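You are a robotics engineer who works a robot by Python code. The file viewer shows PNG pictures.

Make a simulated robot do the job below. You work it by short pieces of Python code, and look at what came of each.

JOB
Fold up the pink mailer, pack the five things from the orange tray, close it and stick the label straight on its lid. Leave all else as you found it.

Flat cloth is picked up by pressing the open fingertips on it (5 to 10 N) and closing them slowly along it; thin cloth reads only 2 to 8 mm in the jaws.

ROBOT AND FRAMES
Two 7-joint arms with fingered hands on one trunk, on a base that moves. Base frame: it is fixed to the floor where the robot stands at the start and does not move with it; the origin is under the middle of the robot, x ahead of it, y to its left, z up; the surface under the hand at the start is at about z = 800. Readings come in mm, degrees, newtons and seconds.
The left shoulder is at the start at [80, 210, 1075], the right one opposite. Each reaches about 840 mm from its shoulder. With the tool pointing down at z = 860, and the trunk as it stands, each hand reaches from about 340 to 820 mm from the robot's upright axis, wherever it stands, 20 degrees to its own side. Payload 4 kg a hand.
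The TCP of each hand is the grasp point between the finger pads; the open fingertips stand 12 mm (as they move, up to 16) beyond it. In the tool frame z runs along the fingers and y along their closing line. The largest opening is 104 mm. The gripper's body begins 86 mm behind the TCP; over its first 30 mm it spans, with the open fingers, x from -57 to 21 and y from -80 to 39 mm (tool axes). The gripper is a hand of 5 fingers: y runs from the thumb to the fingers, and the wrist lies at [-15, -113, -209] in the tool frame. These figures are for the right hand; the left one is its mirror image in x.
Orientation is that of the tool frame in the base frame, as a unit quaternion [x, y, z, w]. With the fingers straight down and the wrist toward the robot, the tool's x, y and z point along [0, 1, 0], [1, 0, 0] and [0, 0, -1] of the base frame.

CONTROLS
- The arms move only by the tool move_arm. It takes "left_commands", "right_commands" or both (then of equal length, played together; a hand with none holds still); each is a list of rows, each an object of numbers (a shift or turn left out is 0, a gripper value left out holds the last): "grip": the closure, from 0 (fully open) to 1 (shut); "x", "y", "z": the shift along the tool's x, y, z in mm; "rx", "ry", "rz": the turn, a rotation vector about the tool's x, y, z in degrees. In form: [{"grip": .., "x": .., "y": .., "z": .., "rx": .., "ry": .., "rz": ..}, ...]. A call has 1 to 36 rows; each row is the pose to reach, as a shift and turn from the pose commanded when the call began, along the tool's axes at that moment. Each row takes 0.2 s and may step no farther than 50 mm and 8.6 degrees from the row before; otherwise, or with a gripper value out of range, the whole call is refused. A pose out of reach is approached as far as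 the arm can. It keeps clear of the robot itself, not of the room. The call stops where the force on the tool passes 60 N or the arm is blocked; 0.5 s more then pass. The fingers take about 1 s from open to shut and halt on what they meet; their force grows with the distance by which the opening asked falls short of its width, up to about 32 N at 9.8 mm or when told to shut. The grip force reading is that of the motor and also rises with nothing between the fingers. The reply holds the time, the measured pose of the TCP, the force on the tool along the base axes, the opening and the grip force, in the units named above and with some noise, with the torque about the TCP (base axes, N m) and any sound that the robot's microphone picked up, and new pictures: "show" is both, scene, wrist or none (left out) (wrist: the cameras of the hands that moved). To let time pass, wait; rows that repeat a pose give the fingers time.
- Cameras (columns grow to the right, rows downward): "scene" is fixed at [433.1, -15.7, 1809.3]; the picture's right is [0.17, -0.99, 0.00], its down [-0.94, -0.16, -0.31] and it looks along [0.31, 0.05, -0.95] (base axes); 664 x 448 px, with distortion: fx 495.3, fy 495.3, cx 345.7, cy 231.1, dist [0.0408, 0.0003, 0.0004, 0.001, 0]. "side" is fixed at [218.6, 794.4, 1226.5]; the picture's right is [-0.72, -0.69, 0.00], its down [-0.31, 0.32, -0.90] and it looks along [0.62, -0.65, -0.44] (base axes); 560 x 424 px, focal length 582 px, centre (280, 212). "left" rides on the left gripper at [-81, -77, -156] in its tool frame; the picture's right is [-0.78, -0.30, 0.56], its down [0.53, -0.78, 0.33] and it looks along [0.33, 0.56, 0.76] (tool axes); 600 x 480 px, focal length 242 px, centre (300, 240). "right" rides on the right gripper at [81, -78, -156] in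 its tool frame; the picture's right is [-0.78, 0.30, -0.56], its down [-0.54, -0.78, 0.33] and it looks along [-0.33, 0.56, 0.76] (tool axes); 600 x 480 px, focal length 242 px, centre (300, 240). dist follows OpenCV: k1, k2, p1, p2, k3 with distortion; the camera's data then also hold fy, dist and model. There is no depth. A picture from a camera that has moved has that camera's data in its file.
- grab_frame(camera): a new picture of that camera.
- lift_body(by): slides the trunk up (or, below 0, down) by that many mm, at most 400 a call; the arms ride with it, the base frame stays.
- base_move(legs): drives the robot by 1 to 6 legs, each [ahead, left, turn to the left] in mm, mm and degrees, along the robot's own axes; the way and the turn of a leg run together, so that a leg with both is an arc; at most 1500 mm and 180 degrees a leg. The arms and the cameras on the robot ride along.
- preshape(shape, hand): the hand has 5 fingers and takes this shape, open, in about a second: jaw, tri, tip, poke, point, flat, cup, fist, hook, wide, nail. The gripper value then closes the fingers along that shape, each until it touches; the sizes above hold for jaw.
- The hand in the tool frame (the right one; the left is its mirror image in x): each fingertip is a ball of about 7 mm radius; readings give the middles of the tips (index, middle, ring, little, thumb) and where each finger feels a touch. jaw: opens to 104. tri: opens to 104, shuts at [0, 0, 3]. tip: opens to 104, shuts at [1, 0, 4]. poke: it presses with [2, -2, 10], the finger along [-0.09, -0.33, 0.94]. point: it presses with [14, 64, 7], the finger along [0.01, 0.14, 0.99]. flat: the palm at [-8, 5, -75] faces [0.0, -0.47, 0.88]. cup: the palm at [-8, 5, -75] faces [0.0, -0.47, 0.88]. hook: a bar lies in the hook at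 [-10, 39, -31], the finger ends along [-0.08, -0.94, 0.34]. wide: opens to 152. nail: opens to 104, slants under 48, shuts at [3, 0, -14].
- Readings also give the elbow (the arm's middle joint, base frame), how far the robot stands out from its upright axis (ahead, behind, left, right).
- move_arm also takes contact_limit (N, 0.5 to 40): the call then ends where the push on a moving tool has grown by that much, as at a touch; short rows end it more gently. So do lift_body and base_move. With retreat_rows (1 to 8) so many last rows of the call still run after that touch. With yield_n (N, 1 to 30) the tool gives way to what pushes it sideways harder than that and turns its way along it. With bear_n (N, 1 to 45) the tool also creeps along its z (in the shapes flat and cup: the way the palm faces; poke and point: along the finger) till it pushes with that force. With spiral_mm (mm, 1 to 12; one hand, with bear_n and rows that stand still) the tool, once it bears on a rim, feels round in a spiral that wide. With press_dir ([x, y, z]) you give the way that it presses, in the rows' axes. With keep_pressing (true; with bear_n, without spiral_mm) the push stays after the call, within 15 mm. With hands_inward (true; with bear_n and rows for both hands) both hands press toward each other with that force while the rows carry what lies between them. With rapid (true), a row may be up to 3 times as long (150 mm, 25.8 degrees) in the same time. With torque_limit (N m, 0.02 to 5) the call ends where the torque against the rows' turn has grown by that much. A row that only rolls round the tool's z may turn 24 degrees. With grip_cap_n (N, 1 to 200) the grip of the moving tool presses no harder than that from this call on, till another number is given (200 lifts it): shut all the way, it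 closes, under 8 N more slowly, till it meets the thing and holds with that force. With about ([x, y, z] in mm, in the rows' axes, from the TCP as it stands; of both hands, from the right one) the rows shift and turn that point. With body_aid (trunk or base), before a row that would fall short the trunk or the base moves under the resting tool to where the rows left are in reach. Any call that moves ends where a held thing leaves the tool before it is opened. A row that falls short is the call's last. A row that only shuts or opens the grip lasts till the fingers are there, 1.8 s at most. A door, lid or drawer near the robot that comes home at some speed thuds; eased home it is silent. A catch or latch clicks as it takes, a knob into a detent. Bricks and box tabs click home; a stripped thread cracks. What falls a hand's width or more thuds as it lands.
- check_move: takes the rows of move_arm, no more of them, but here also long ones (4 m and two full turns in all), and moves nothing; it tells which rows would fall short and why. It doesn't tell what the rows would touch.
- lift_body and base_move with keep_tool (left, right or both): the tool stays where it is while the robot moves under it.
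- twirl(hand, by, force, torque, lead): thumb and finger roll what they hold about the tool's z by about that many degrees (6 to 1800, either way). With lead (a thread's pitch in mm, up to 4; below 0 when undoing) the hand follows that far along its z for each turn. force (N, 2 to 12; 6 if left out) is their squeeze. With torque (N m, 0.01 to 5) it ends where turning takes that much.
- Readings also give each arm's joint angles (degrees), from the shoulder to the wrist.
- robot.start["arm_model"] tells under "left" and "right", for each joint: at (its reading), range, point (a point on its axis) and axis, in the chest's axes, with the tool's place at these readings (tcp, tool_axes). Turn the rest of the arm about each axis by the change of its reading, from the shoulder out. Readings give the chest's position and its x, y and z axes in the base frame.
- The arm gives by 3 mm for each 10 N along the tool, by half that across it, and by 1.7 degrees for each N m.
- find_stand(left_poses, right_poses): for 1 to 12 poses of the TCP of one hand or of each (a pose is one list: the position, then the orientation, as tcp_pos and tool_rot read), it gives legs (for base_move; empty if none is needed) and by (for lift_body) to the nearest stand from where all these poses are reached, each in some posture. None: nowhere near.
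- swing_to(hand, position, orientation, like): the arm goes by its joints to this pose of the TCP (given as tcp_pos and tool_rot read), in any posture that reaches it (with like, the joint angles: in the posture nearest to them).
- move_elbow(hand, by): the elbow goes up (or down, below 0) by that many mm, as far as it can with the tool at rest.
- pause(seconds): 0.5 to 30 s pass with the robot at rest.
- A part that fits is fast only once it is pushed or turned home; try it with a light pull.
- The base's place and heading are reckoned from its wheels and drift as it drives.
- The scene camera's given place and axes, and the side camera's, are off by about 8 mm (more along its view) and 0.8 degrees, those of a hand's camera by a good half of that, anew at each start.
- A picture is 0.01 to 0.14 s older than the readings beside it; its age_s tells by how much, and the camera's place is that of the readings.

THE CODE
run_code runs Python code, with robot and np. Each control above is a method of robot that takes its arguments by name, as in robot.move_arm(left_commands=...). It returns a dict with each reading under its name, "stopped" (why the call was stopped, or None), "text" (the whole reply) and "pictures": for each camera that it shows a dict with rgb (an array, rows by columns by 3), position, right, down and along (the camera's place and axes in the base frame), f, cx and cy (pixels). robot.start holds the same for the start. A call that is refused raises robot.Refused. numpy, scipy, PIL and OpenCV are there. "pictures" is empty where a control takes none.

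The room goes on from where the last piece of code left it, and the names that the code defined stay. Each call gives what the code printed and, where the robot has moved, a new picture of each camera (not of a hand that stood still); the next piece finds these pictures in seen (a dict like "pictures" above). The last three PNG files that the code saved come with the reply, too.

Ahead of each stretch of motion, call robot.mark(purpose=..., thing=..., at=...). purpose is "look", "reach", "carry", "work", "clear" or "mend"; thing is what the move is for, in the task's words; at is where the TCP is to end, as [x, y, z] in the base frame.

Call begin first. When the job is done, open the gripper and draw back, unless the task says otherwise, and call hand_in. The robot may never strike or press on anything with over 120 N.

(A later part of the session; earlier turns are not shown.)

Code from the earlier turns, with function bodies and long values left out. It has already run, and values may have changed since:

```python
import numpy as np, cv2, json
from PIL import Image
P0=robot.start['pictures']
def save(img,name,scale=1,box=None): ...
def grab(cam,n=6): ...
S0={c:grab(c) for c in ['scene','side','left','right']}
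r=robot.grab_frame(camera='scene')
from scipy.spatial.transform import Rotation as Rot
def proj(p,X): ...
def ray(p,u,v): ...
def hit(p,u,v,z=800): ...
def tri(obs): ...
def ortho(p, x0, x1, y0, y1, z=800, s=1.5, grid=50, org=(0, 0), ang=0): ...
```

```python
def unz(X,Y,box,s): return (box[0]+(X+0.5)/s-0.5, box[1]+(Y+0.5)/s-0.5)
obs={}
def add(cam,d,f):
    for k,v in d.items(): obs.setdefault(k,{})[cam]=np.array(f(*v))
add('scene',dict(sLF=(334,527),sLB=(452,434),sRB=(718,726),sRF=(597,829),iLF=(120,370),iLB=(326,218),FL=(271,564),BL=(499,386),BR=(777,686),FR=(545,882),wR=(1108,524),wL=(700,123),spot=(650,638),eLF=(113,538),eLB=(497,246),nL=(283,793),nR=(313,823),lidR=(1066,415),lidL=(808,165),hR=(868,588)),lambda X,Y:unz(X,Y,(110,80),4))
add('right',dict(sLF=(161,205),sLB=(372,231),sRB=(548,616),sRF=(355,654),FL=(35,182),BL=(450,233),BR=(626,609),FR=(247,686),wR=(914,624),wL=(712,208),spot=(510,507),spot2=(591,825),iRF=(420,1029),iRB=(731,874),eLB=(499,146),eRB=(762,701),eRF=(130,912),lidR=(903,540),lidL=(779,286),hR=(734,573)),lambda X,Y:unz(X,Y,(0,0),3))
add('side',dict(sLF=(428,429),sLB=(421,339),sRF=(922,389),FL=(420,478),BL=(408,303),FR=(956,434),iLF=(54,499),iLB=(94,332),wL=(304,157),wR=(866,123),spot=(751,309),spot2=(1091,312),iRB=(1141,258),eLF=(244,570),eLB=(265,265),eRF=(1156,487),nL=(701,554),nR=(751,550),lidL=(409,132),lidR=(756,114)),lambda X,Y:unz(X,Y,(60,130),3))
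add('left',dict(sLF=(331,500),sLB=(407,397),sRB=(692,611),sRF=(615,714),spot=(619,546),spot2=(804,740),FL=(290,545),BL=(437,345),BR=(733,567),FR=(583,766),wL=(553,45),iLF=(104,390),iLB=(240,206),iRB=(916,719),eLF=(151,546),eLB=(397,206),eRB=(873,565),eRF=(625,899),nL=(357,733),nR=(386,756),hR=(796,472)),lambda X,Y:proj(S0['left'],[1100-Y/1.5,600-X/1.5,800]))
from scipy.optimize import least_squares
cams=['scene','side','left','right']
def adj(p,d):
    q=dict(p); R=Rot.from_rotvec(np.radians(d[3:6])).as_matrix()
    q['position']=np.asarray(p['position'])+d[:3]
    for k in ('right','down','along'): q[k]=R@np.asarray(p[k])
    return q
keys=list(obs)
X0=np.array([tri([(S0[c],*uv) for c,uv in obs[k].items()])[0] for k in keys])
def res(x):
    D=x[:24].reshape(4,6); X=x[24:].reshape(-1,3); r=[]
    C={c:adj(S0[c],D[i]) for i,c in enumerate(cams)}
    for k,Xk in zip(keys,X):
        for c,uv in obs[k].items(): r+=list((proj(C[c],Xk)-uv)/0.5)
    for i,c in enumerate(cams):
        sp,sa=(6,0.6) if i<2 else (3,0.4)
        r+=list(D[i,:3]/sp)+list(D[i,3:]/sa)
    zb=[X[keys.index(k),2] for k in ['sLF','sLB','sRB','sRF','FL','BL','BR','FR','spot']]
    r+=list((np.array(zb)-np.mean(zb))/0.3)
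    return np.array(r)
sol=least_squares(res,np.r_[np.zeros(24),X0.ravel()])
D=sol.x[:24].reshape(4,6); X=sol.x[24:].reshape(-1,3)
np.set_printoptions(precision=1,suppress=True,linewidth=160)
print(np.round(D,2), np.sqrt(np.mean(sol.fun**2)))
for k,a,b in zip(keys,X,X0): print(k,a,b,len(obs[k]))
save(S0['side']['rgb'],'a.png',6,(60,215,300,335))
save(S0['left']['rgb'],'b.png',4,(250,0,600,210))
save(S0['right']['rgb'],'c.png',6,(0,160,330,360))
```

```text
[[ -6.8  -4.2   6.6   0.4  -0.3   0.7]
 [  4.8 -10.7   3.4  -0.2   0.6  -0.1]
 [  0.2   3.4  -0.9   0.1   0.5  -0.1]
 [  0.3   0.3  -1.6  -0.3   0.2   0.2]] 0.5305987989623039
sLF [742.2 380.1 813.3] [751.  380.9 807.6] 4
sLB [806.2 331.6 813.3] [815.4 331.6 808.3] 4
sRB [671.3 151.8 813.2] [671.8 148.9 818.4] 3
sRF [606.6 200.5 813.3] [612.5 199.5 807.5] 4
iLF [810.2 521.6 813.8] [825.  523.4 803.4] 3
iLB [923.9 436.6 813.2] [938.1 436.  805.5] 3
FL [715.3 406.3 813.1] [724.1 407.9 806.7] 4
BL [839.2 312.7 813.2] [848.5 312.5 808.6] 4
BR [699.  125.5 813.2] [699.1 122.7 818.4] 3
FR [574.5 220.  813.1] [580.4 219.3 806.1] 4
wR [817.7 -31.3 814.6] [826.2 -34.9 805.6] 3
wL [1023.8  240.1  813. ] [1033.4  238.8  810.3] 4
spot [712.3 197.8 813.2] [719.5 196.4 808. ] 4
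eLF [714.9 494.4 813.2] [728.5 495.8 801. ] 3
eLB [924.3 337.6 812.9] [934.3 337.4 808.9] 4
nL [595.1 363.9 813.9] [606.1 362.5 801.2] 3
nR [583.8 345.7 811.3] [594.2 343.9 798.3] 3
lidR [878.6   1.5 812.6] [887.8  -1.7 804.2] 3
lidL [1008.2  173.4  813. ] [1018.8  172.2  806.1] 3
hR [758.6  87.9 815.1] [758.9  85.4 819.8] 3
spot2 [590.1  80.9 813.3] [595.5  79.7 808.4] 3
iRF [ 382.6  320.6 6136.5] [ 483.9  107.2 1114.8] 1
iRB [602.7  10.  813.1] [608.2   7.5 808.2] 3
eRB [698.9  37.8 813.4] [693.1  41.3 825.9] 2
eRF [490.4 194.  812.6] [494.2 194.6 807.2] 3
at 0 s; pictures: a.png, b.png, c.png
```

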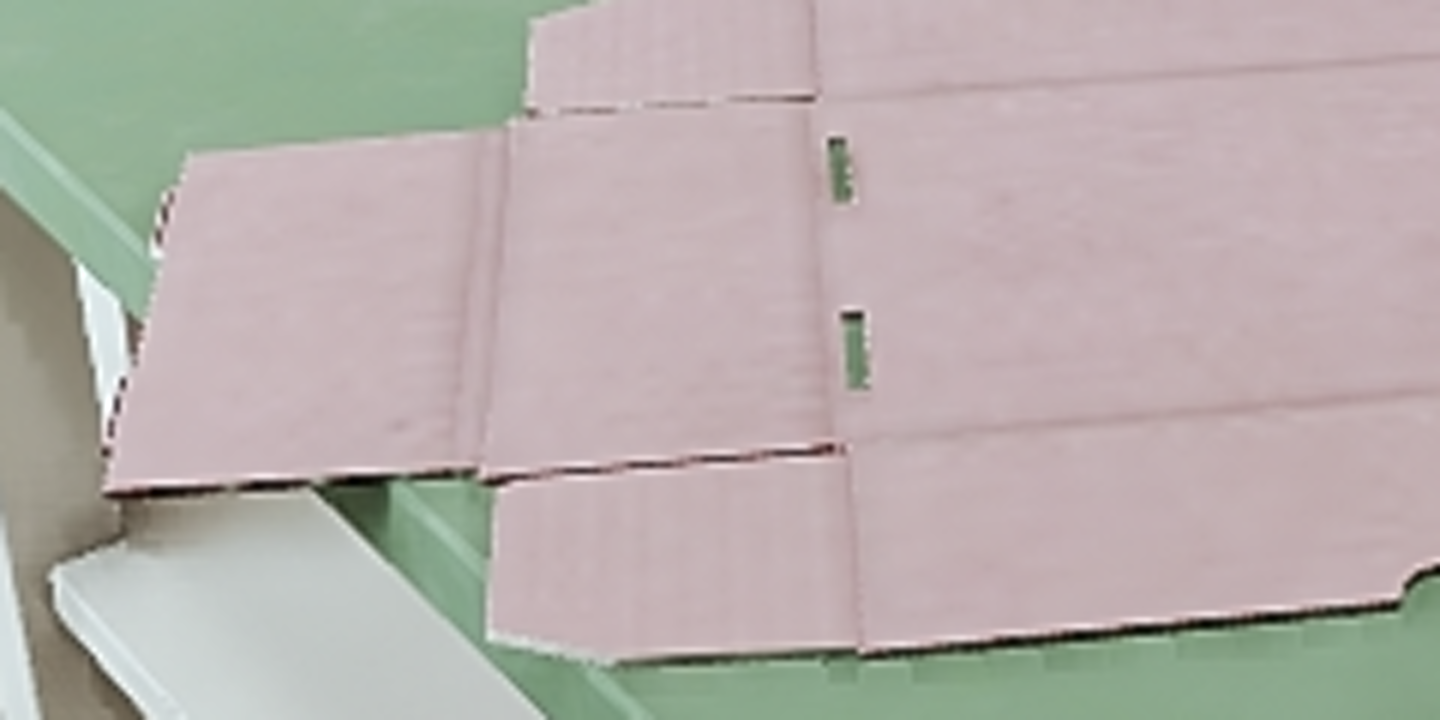

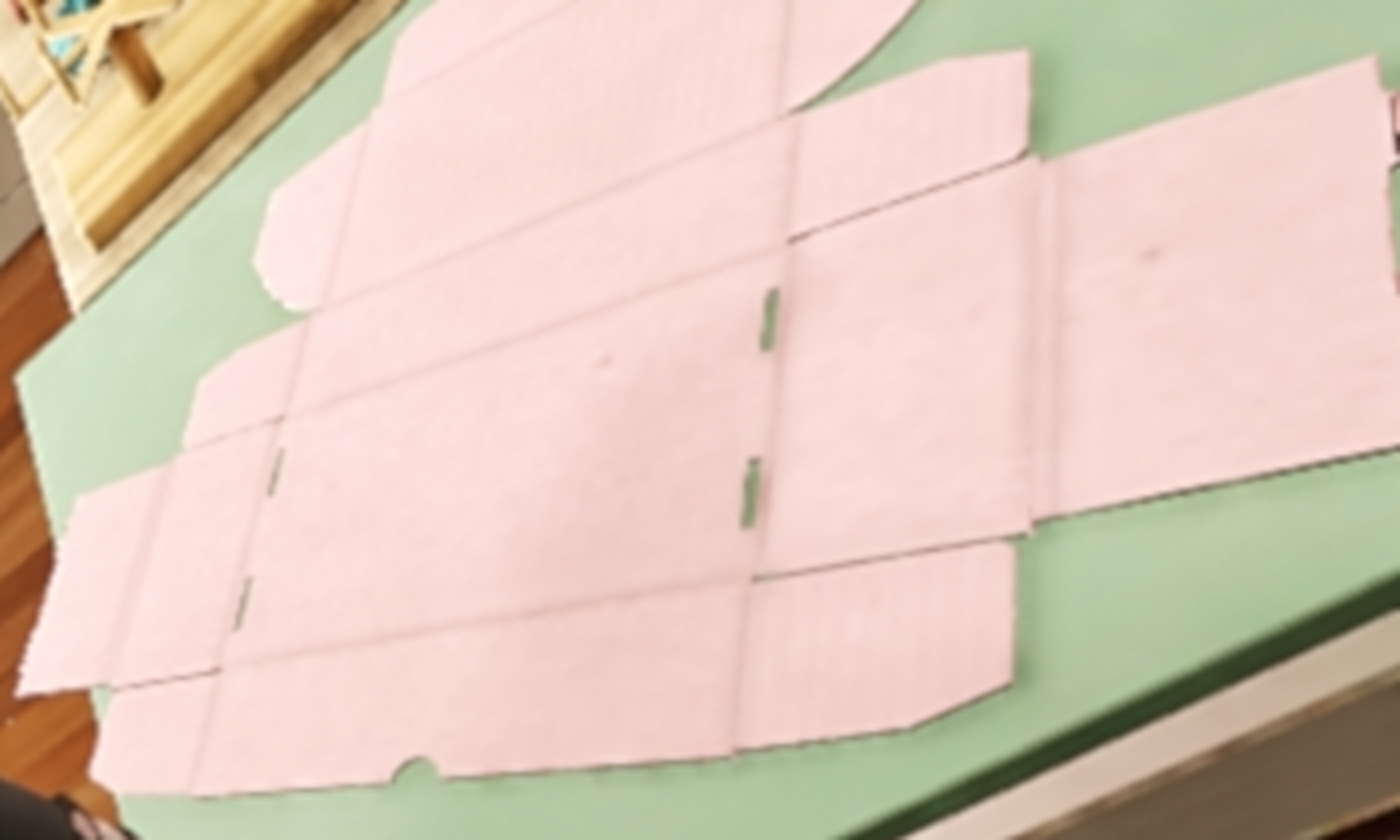

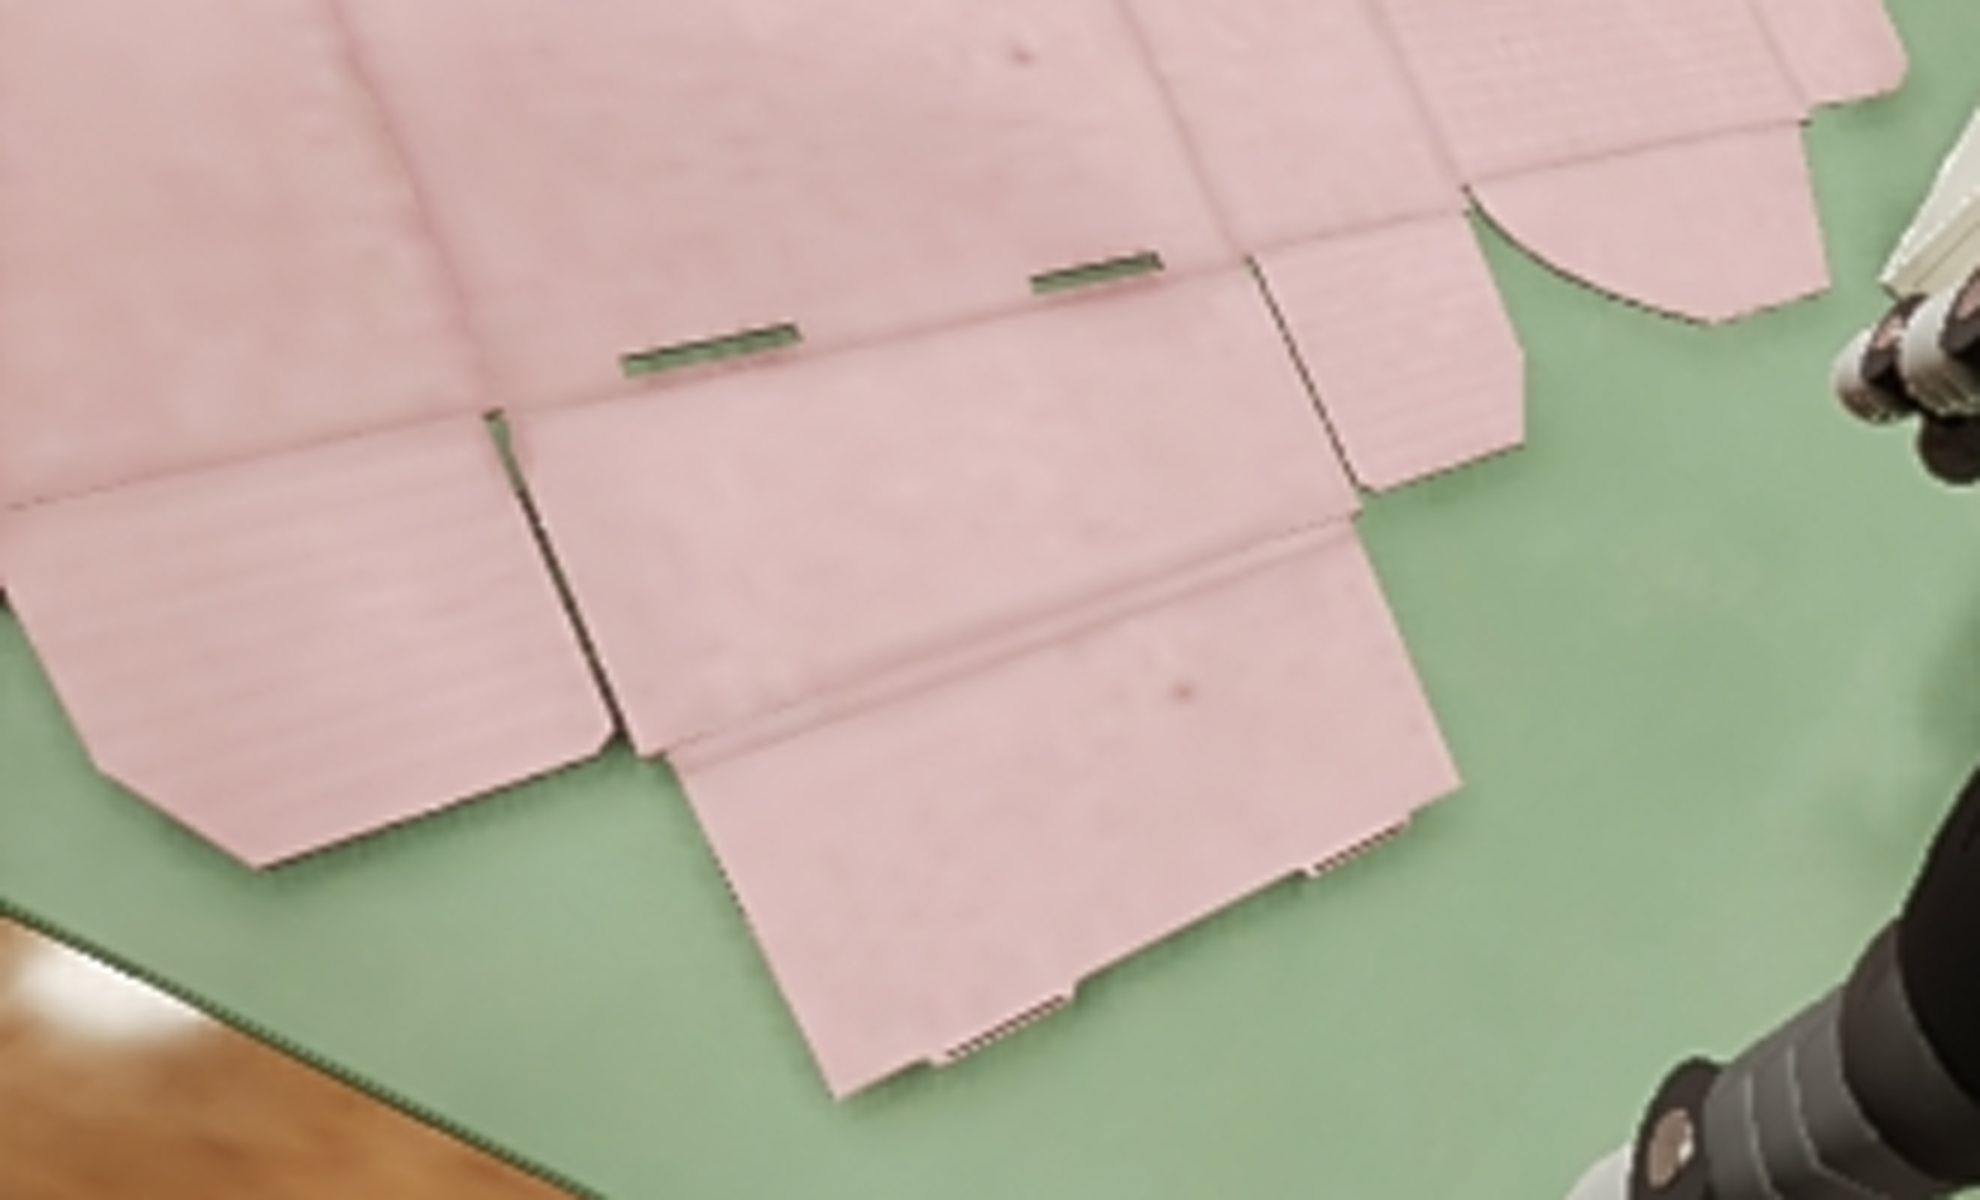

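```python
CD={c:D[i].copy() for i,c in enumerate(cams)}
C0={c:adj(S0[c],CD[c]) for c in cams}
a=ortho(C0['right'],-170,380,-290,290,z=813.2,s=2.2,org=(707,266),ang=-37.1,grid=20)
b=ortho(C0['scene'],-170,380,-290,290,z=813.2,s=2.2,org=(707,266),ang=-37.1,grid=20)
save(a,'a.png'); save(b,'b.png')
# card rectified
src=np.float32([unz(X_,Y_,(390,60),5) for X_,Y_ in [(212,92),(1425,383),(998,1005),(30,730)]])
H=cv2.getPerspectiveTransform(src,np.float32([[0,0],[1600,0],[1600,1130],[0,1130]]))
save(cv2.warpPerspective(S0['scene']['rgb'],H,(1600,1130),flags=cv2.INTER_LANCZOS4),'c.png')
```

```text
at 0 s; pictures: a.png, b.png, c.png
```

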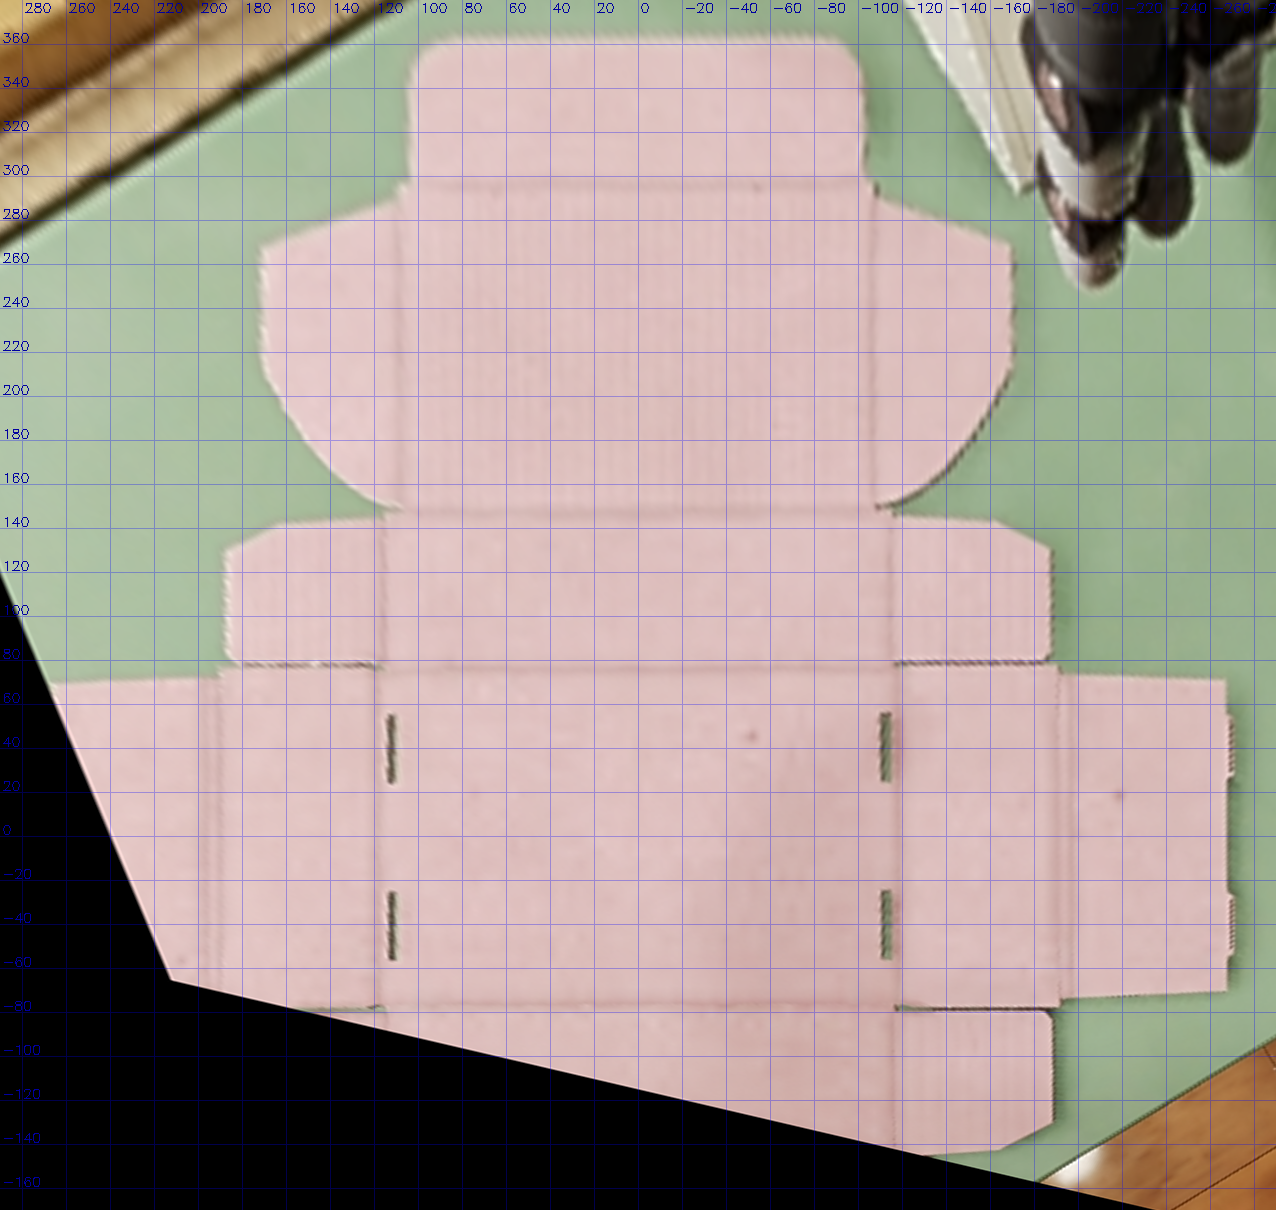

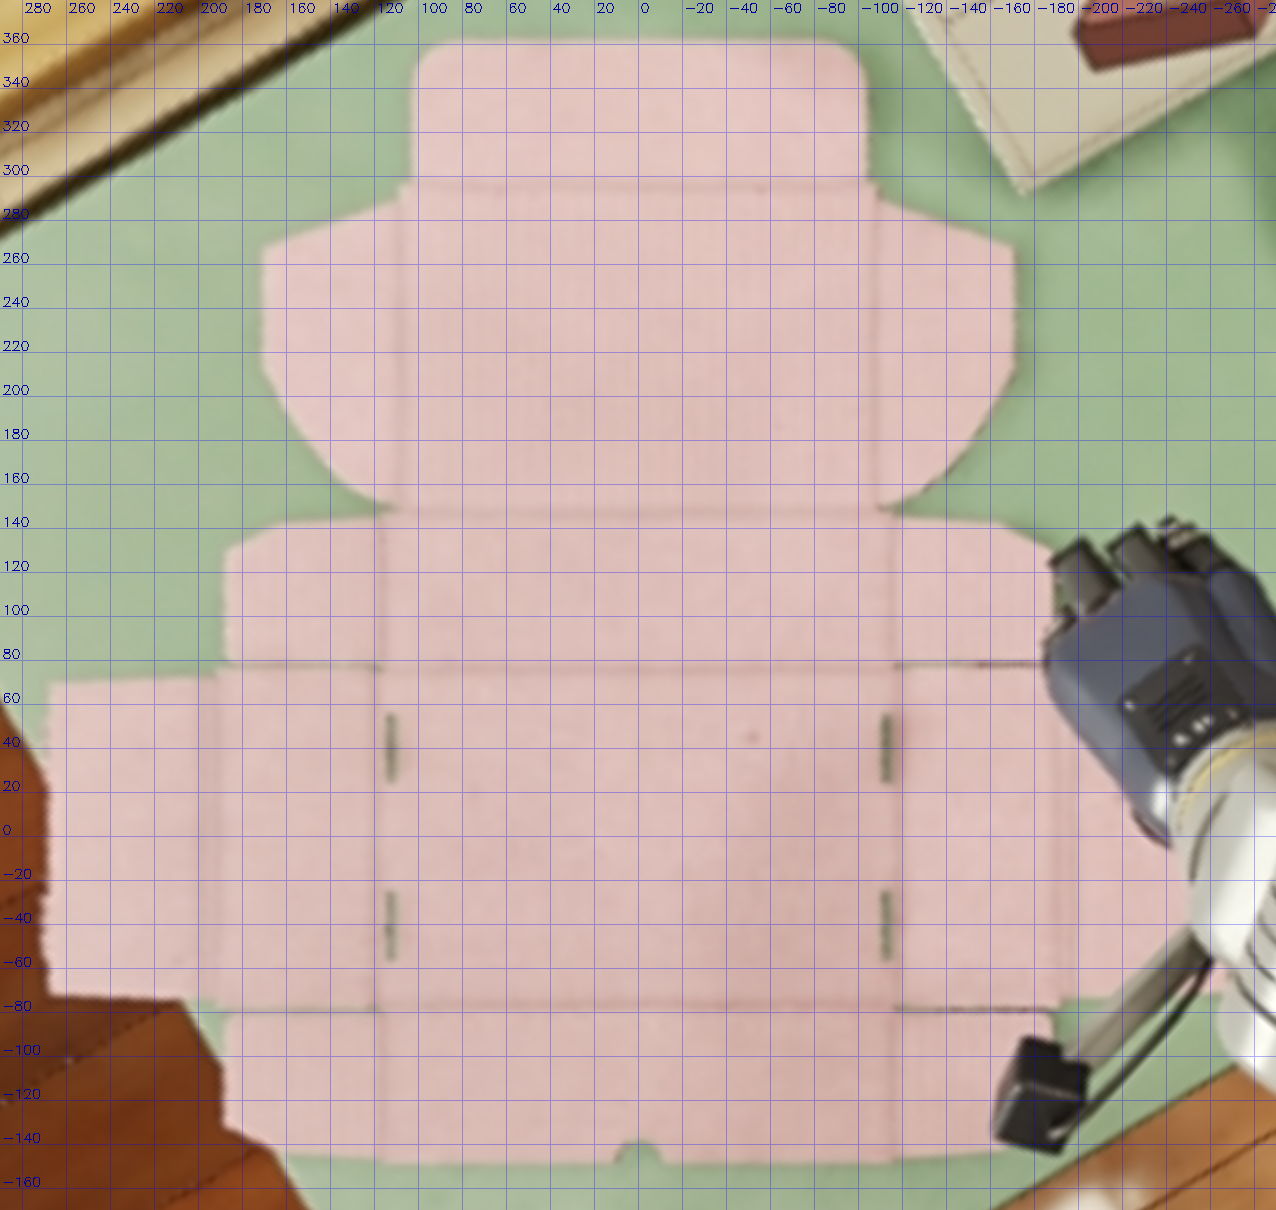

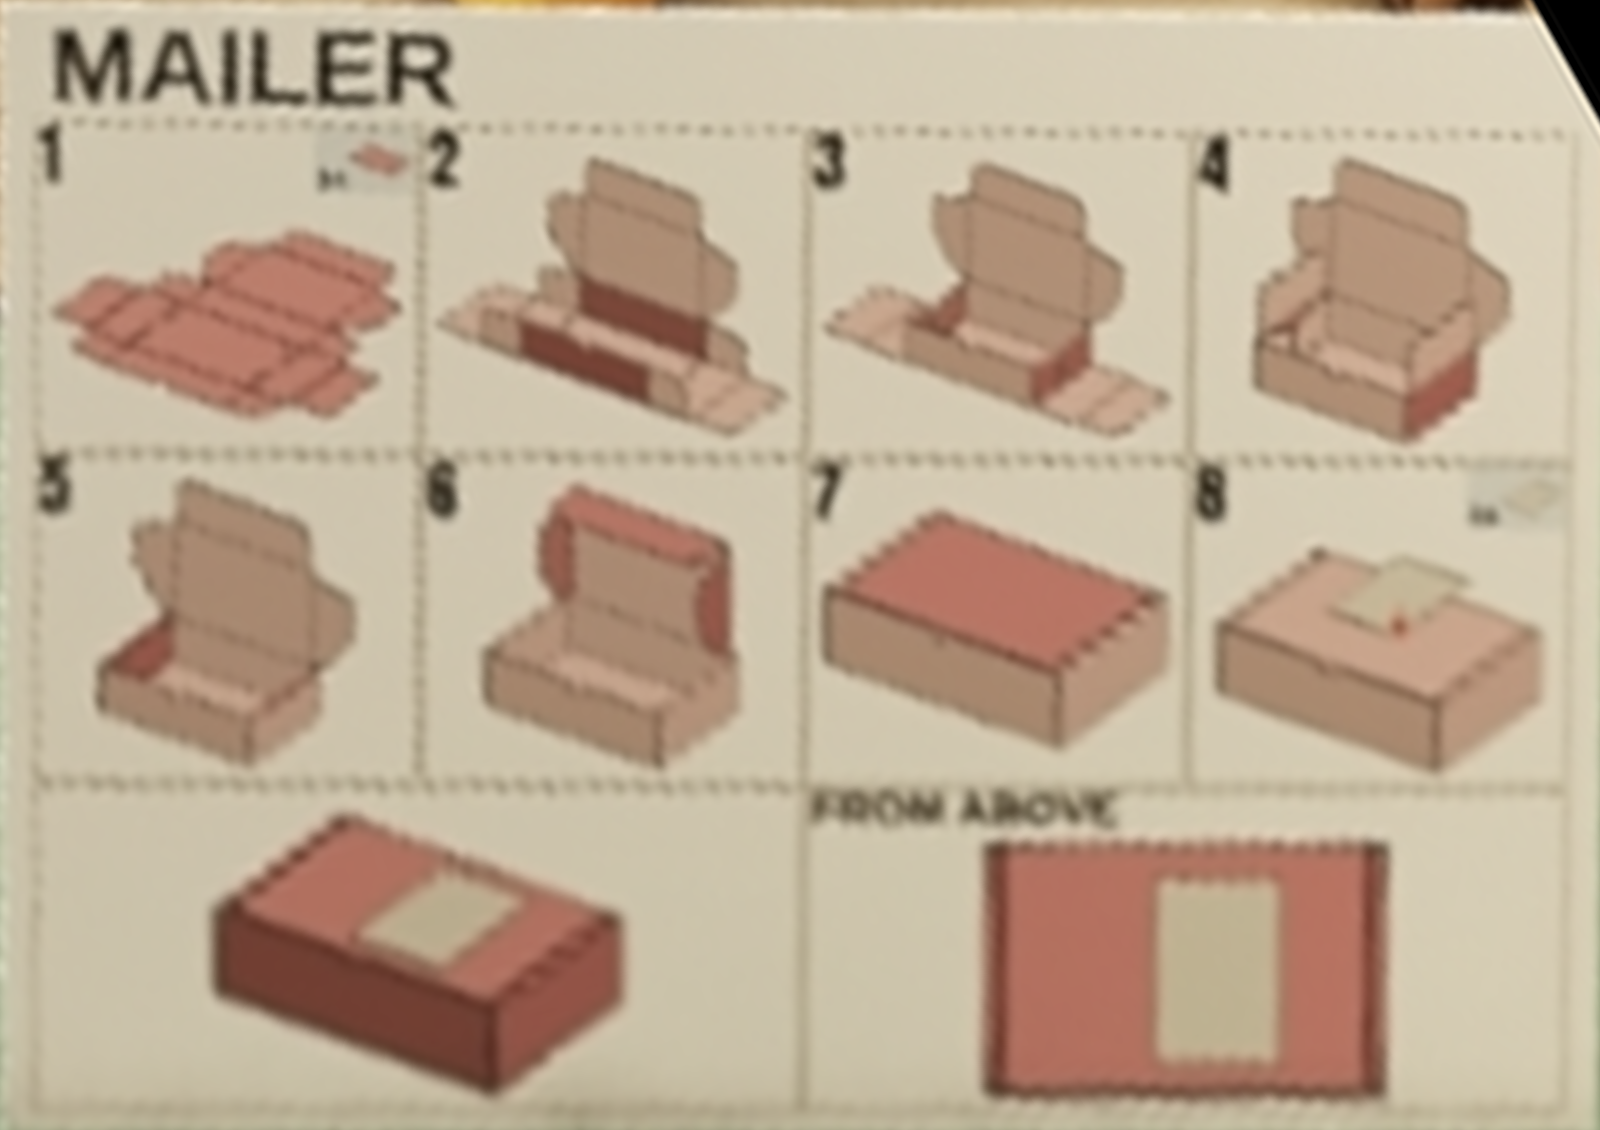

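```python
def toolR(q): return Rot.from_quat(q).as_matrix()
st=robot.start
def draw_pts(p,pts,img=None,s=1,box=(0,0),col=(255,0,0),rad=3):
    for X_ in pts:
        u,v=proj(p,X_); cv2.circle(img,(int(round((u-box[0]+0.5)*s-0.5)),int(round((v-box[1]+0.5)*s-0.5))),rad,col,-1)
def zoom(p,box,s):
    return cv2.resize(p['rgb'][box[1]:box[3],box[0]:box[2]],None,fx=s,fy=s,interpolation=cv2.INTER_CUBIC).copy()
def tips(r,h): return np.array(r[h+'_tcp_pos'])+np.array(r[h+'_fingertips'])@toolR(r[h+'_tool_rot']).T
box=(320,0,560,310); im=zoom(C0['side'],box,4); draw_pts(C0['side'],np.r_[tips(st,'left'),tips(st,'right')],im,4,box); save(im,'a.png')
box=(0,240,450,448); im=zoom(C0['scene'],box,3); draw_pts(C0['scene'],np.r_[tips(st,'left'),tips(st,'right')],im,3,box); save(im,'b.png')
save(ortho(C0['scene'],380,1150,-620,600,z=811.5,s=1.2),'c.png')
```

```text
at 0 s; pictures: a.png, b.png, c.png
```

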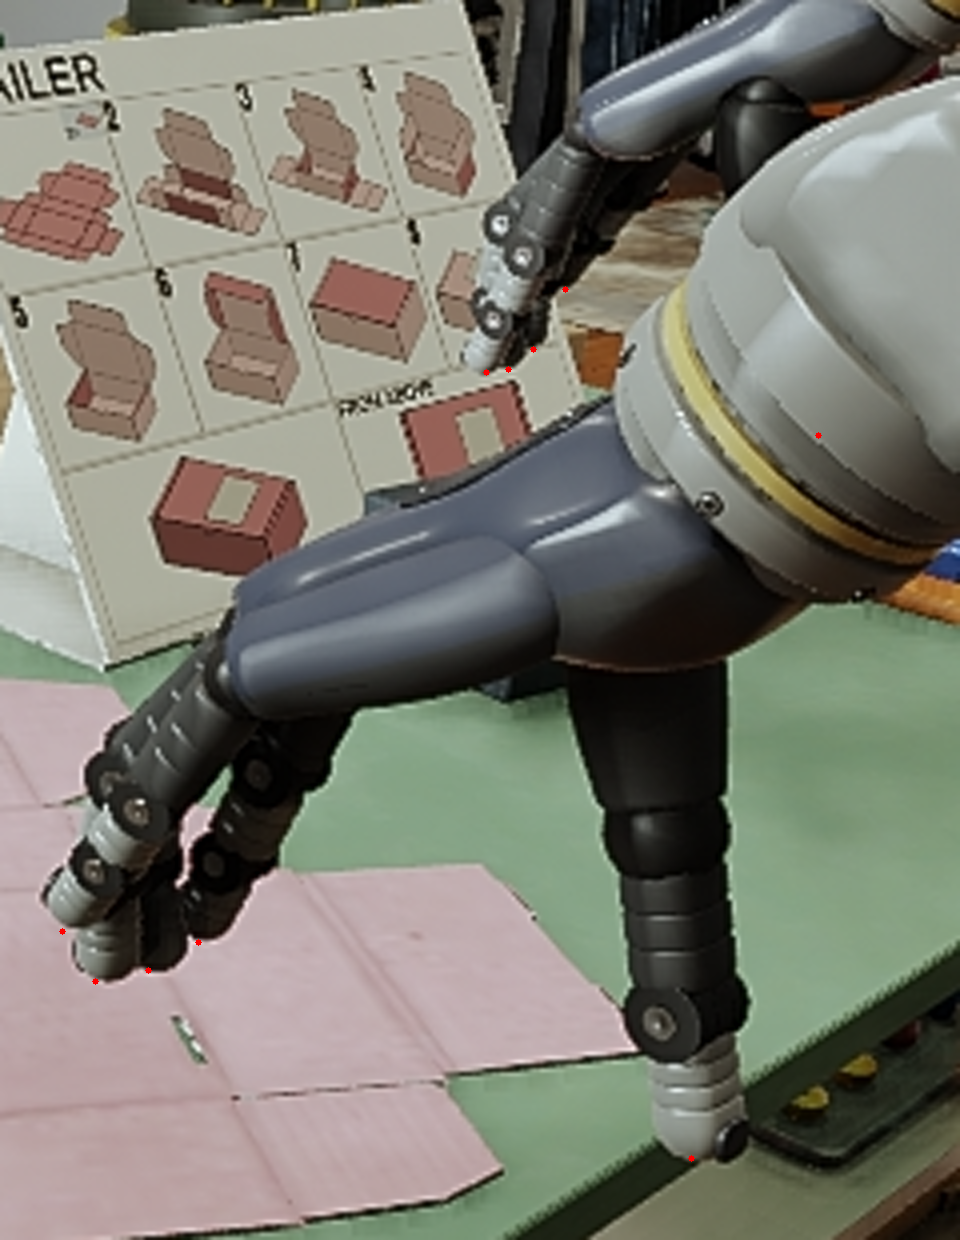

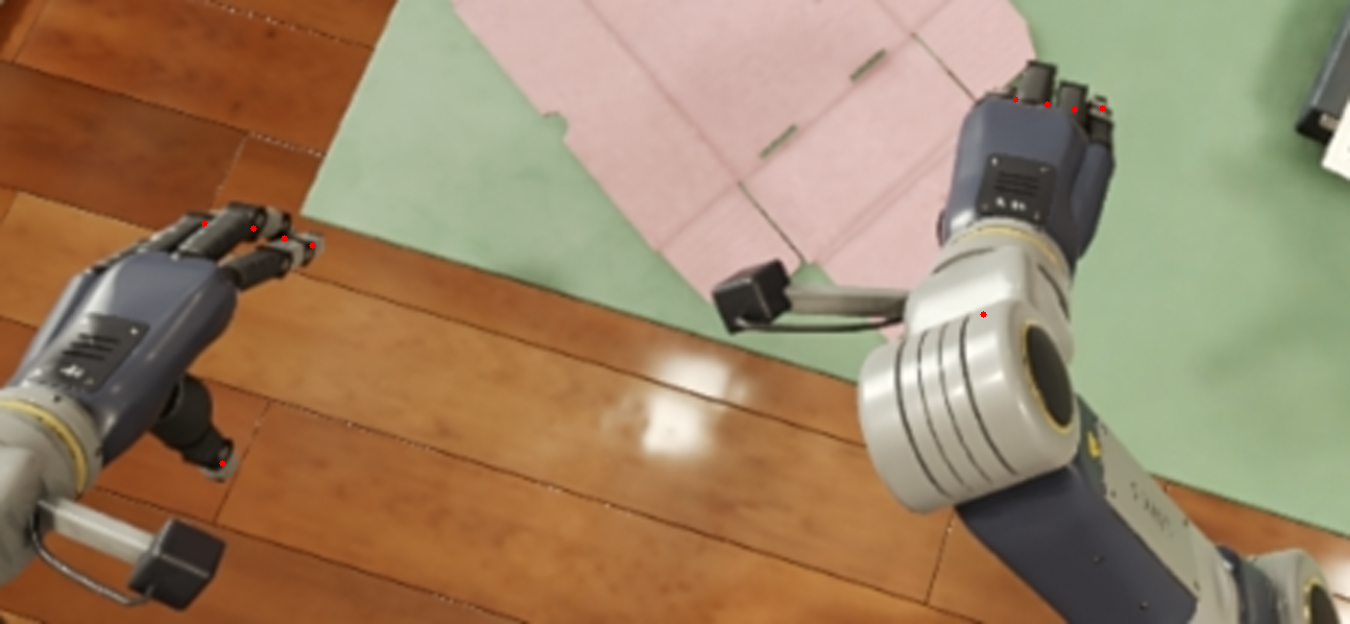

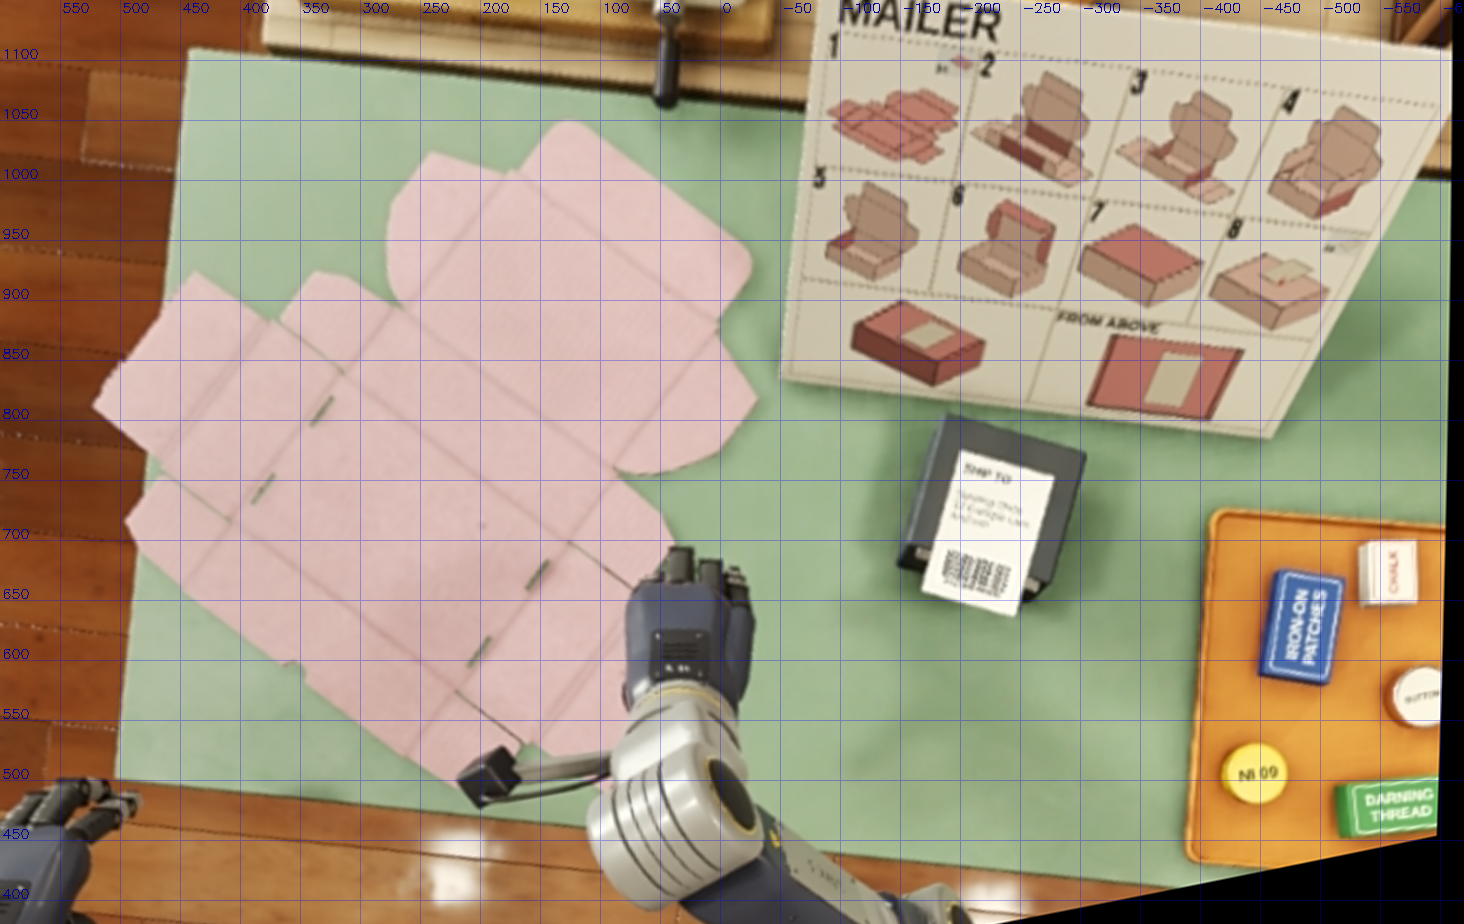

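```python
box=(240,170,400,400); im=zoom(S0['right'],box,5); draw_pts(S0['right'],tips(st,'right'),im,5,box); draw_pts(C0['right'],tips(st,'right'),im,5,box,col=(0,255,255))
box2=(200,170,360,400); im2=zoom(S0['left'],box2,5); draw_pts(S0['left'],tips(st,'left'),im2,5,box2); draw_pts(C0['left'],tips(st,'left'),im2,5,box2,col=(0,255,255))
save(np.hstack([im2,im]),'a.png')
print(proj(S0['right'],tips(st,'right')),proj(S0['left'],tips(st,'left')))
box=(20,295,130,410); im=zoom(C0['scene'],box,9); draw_pts(C0['scene'],tips(st,'left'),im,9,box); save(im,'b.png')
```

```text
[[311.3 228. ]
 [324.6 238.5]
 [339.6 246.3]
 [366.  249.7]
 [269.9 367.3]] [[288.9 227.9]
 [275.5 237. ]
 [259.8 243.8]
 [233.3 248.6]
 [329.8 367.3]]
at 0 s; pictures: a.png, b.png
```

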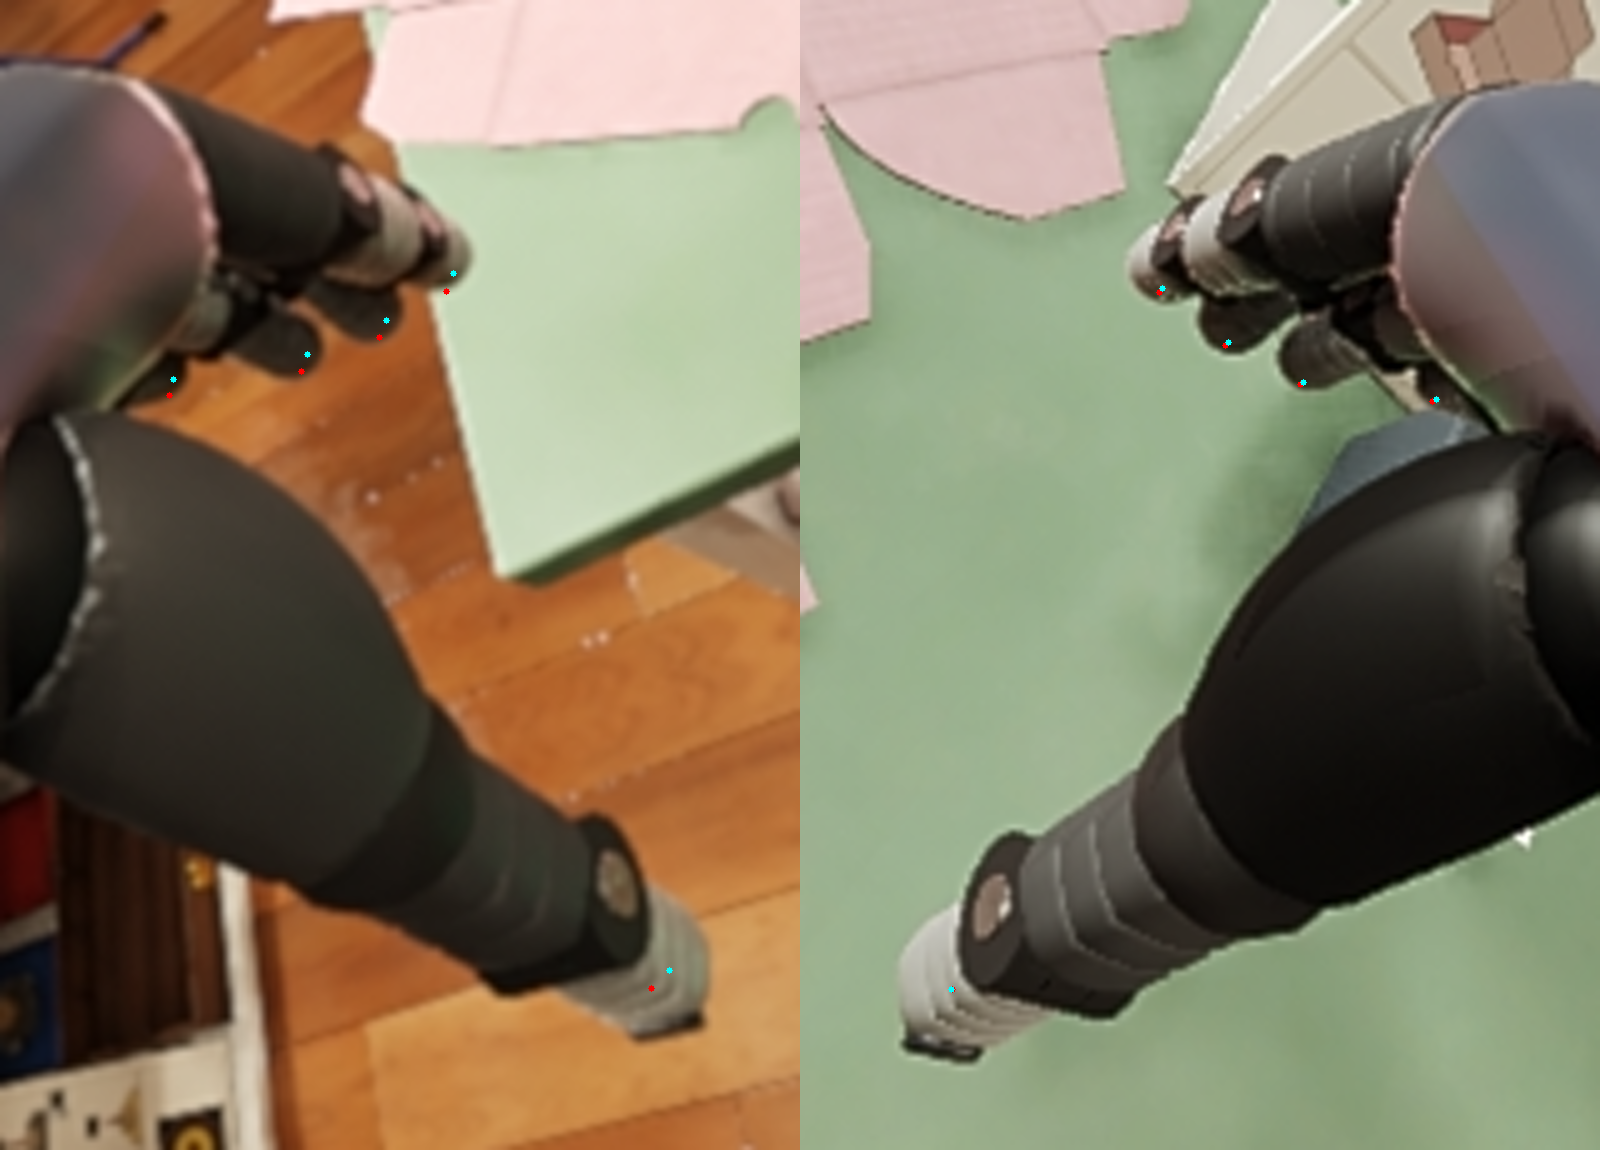

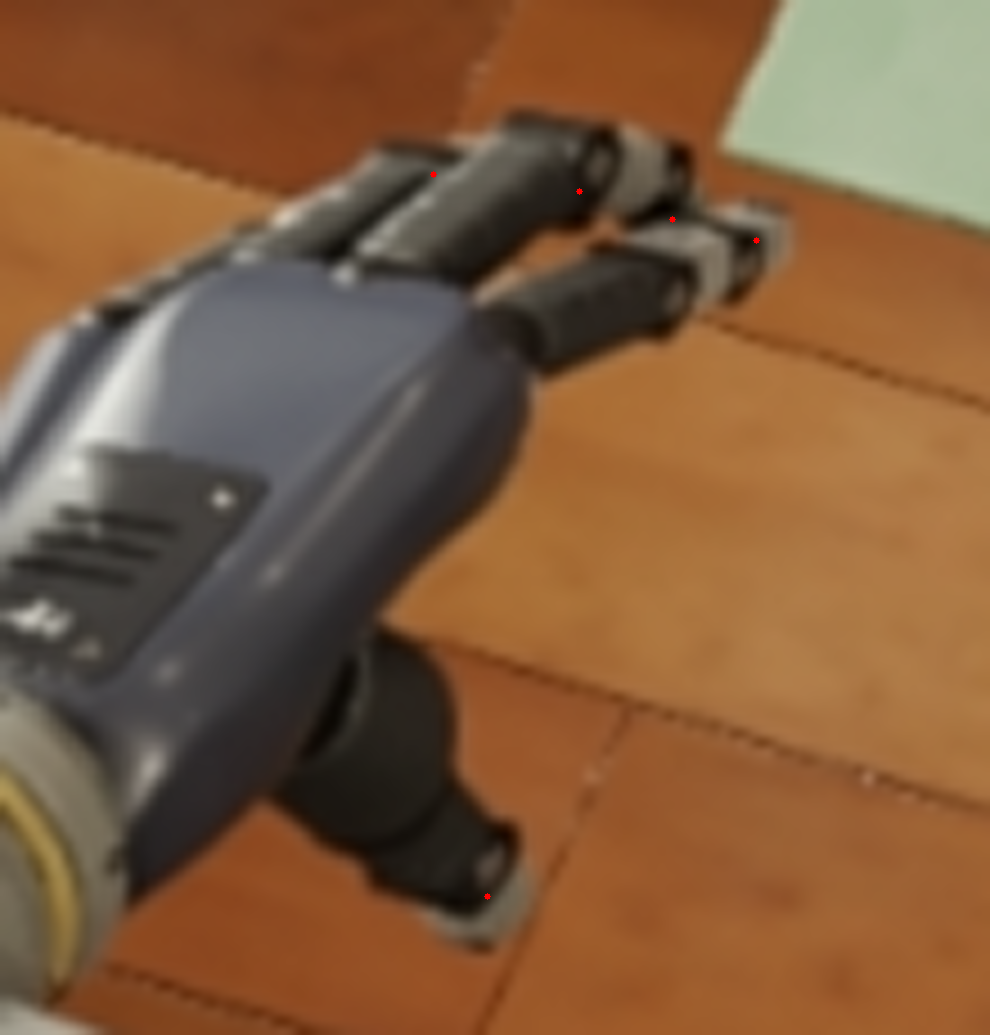

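```python
tl,tr=tips(st,'left'),tips(st,'right')
known=[('side',tl[4],unz(697,1124,(320,0),4),1.5),('side',tl[2],unz(103,952,(320,0),4),1.5),('side',tl[3],unz(72,902,(320,0),4),1.5),('side',tl[0],unz(208,915,(320,0),4),1.5),('side',tl[1],unz(157,945,(320,0),4),1.5),('side',tr[0],unz(483,353,(320,0),4),1.2),
('scene',tl[4],unz(488,900,(20,295),9),1.),('scene',tl[0],unz(760,238,(20,295),9),1.),
('left',tl[0],unz(437,257,(200,170),5),1.5),('left',tl[1],unz(367,305,(200,170),5),1.5),('left',tl[2],unz(287,342,(200,170),5),1.5),('left',tl[4],unz(660,965,(200,170),5),2.5),
('right',tr[0],unz(365,268,(240,170),5),1.5),('right',tr[1],unz(433,318,(240,170),5),1.5),('right',tr[2],unz(513,356,(240,170),5),1.5),('right',tr[4],unz(147,972,(240,170),5),2.5)]
obs.pop('iRF',None); keys=list(obs)
X0=np.array([tri([(S0[c],*uv) for c,uv in obs[k].items()])[0] for k in keys])
def res2(x):
    D=x[:24].reshape(4,6); C={c:adj(S0[c],D[i]) for i,c in enumerate(cams)}
    r=list(res(x))
    z=x[24:].reshape(-1,3)[:,2]; r+=list((z-z.mean())/0.7)
    for c,Xk,uv,sg in known: r+=list((proj(C[c],Xk)-uv)/(sg*1.5))
    return np.array(r)
sol=least_squares(res2,np.r_[np.zeros(24),X0.ravel()])
D=sol.x[:24].reshape(4,6); X=sol.x[24:].reshape(-1,3)
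with np.printoptions(precision=2): print(D, np.sqrt(np.mean(sol.fun**2)))
CD={c:D[i].copy() for i,c in enumerate(cams)}
C0={c:adj(S0[c],CD[c]) for c in cams}
for c,Xk,uv,sg in known: print(c,proj(C0[c],Xk)-uv)
PX=dict(zip(keys,X))
for k in ['FL','BL','BR','FR','sLF','sLB','sRF','sRB','lidL','lidR']: print(k,PX[k])
ctr=np.mean([PX[k] for k in ['sLF','sLB','sRF','sRB']],0); d=(PX['sLF']+PX['sLB']-PX['sRF']-PX['sRB'])/2
print(ctr,np.linalg.norm(d),np.degrees(np.arctan2(d[1],d[0]))-90)
zt=ctr[2]-1.5
for nm,uv in dict(tFL=(100.5,311.5),tBL=(211,67),tF1=(240,351),tF2=(545,446)).items(): print(nm,hit(C0['scene'],*uv,zt))
print(hit(C0['left'],*unz(498,573,(200,170),5),zt), hit(C0['side'],29,206,zt))
```

```text
[[-6.42 -4.84 10.97  0.24 -0.11  0.44]
 [ 4.21 -5.08 -0.14 -0.19  0.61 -0.35]
 [-0.94  4.09 -4.94  0.19  0.58 -0.34]
 [-0.37 -1.42 -5.25 -0.36  0.23 -0.05]] 0.540108864463247
side [-0.2  0.4]
side [-0.1  0.5]
side [-0.4  0.4]
side [-1.1  0.4]
side [-0.5 -0.3]
side [0.3 1.2]
scene [-0.2 -0.8]
scene [-1.1  0.1]
left [0.5 0.3]
left [0.9 0.3]
left [1. 0.]
left [-0.7 -0.8]
right [0.4 0.1]
right [0.3 1.1]
right [-0.6  1.5]
right [2.  0.7]
FL [717.7 406.8 805.3]
BL [842.4 311.7 805.4]
BR [700.2 123.2 805.3]
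FR [574.8 219.1 805.3]
sLF [744.7 380.2 805.4]
sLB [809.1 330.9 805.4]
sRF [607.2 199.3 805.5]
sRB [672.3 149.8 805.4]
lidL [1012.4  170.3  805.2]
lidR [881.   -2.8 805.1]
[708.3 265.1 805.4] 227.06295657922323 -37.15931025817818
tFL [501.4 504.7 803.9]
tBL [1113.4  438.9  803.9]
tF1 [474.1 206.4 803.9]
tF2 [ 410.3 -396.6  803.9]
[503.2 506.3 803.9] [1103.8  445.9  803.9]
at 0 s; pictures: none, as the robot has not moved
```

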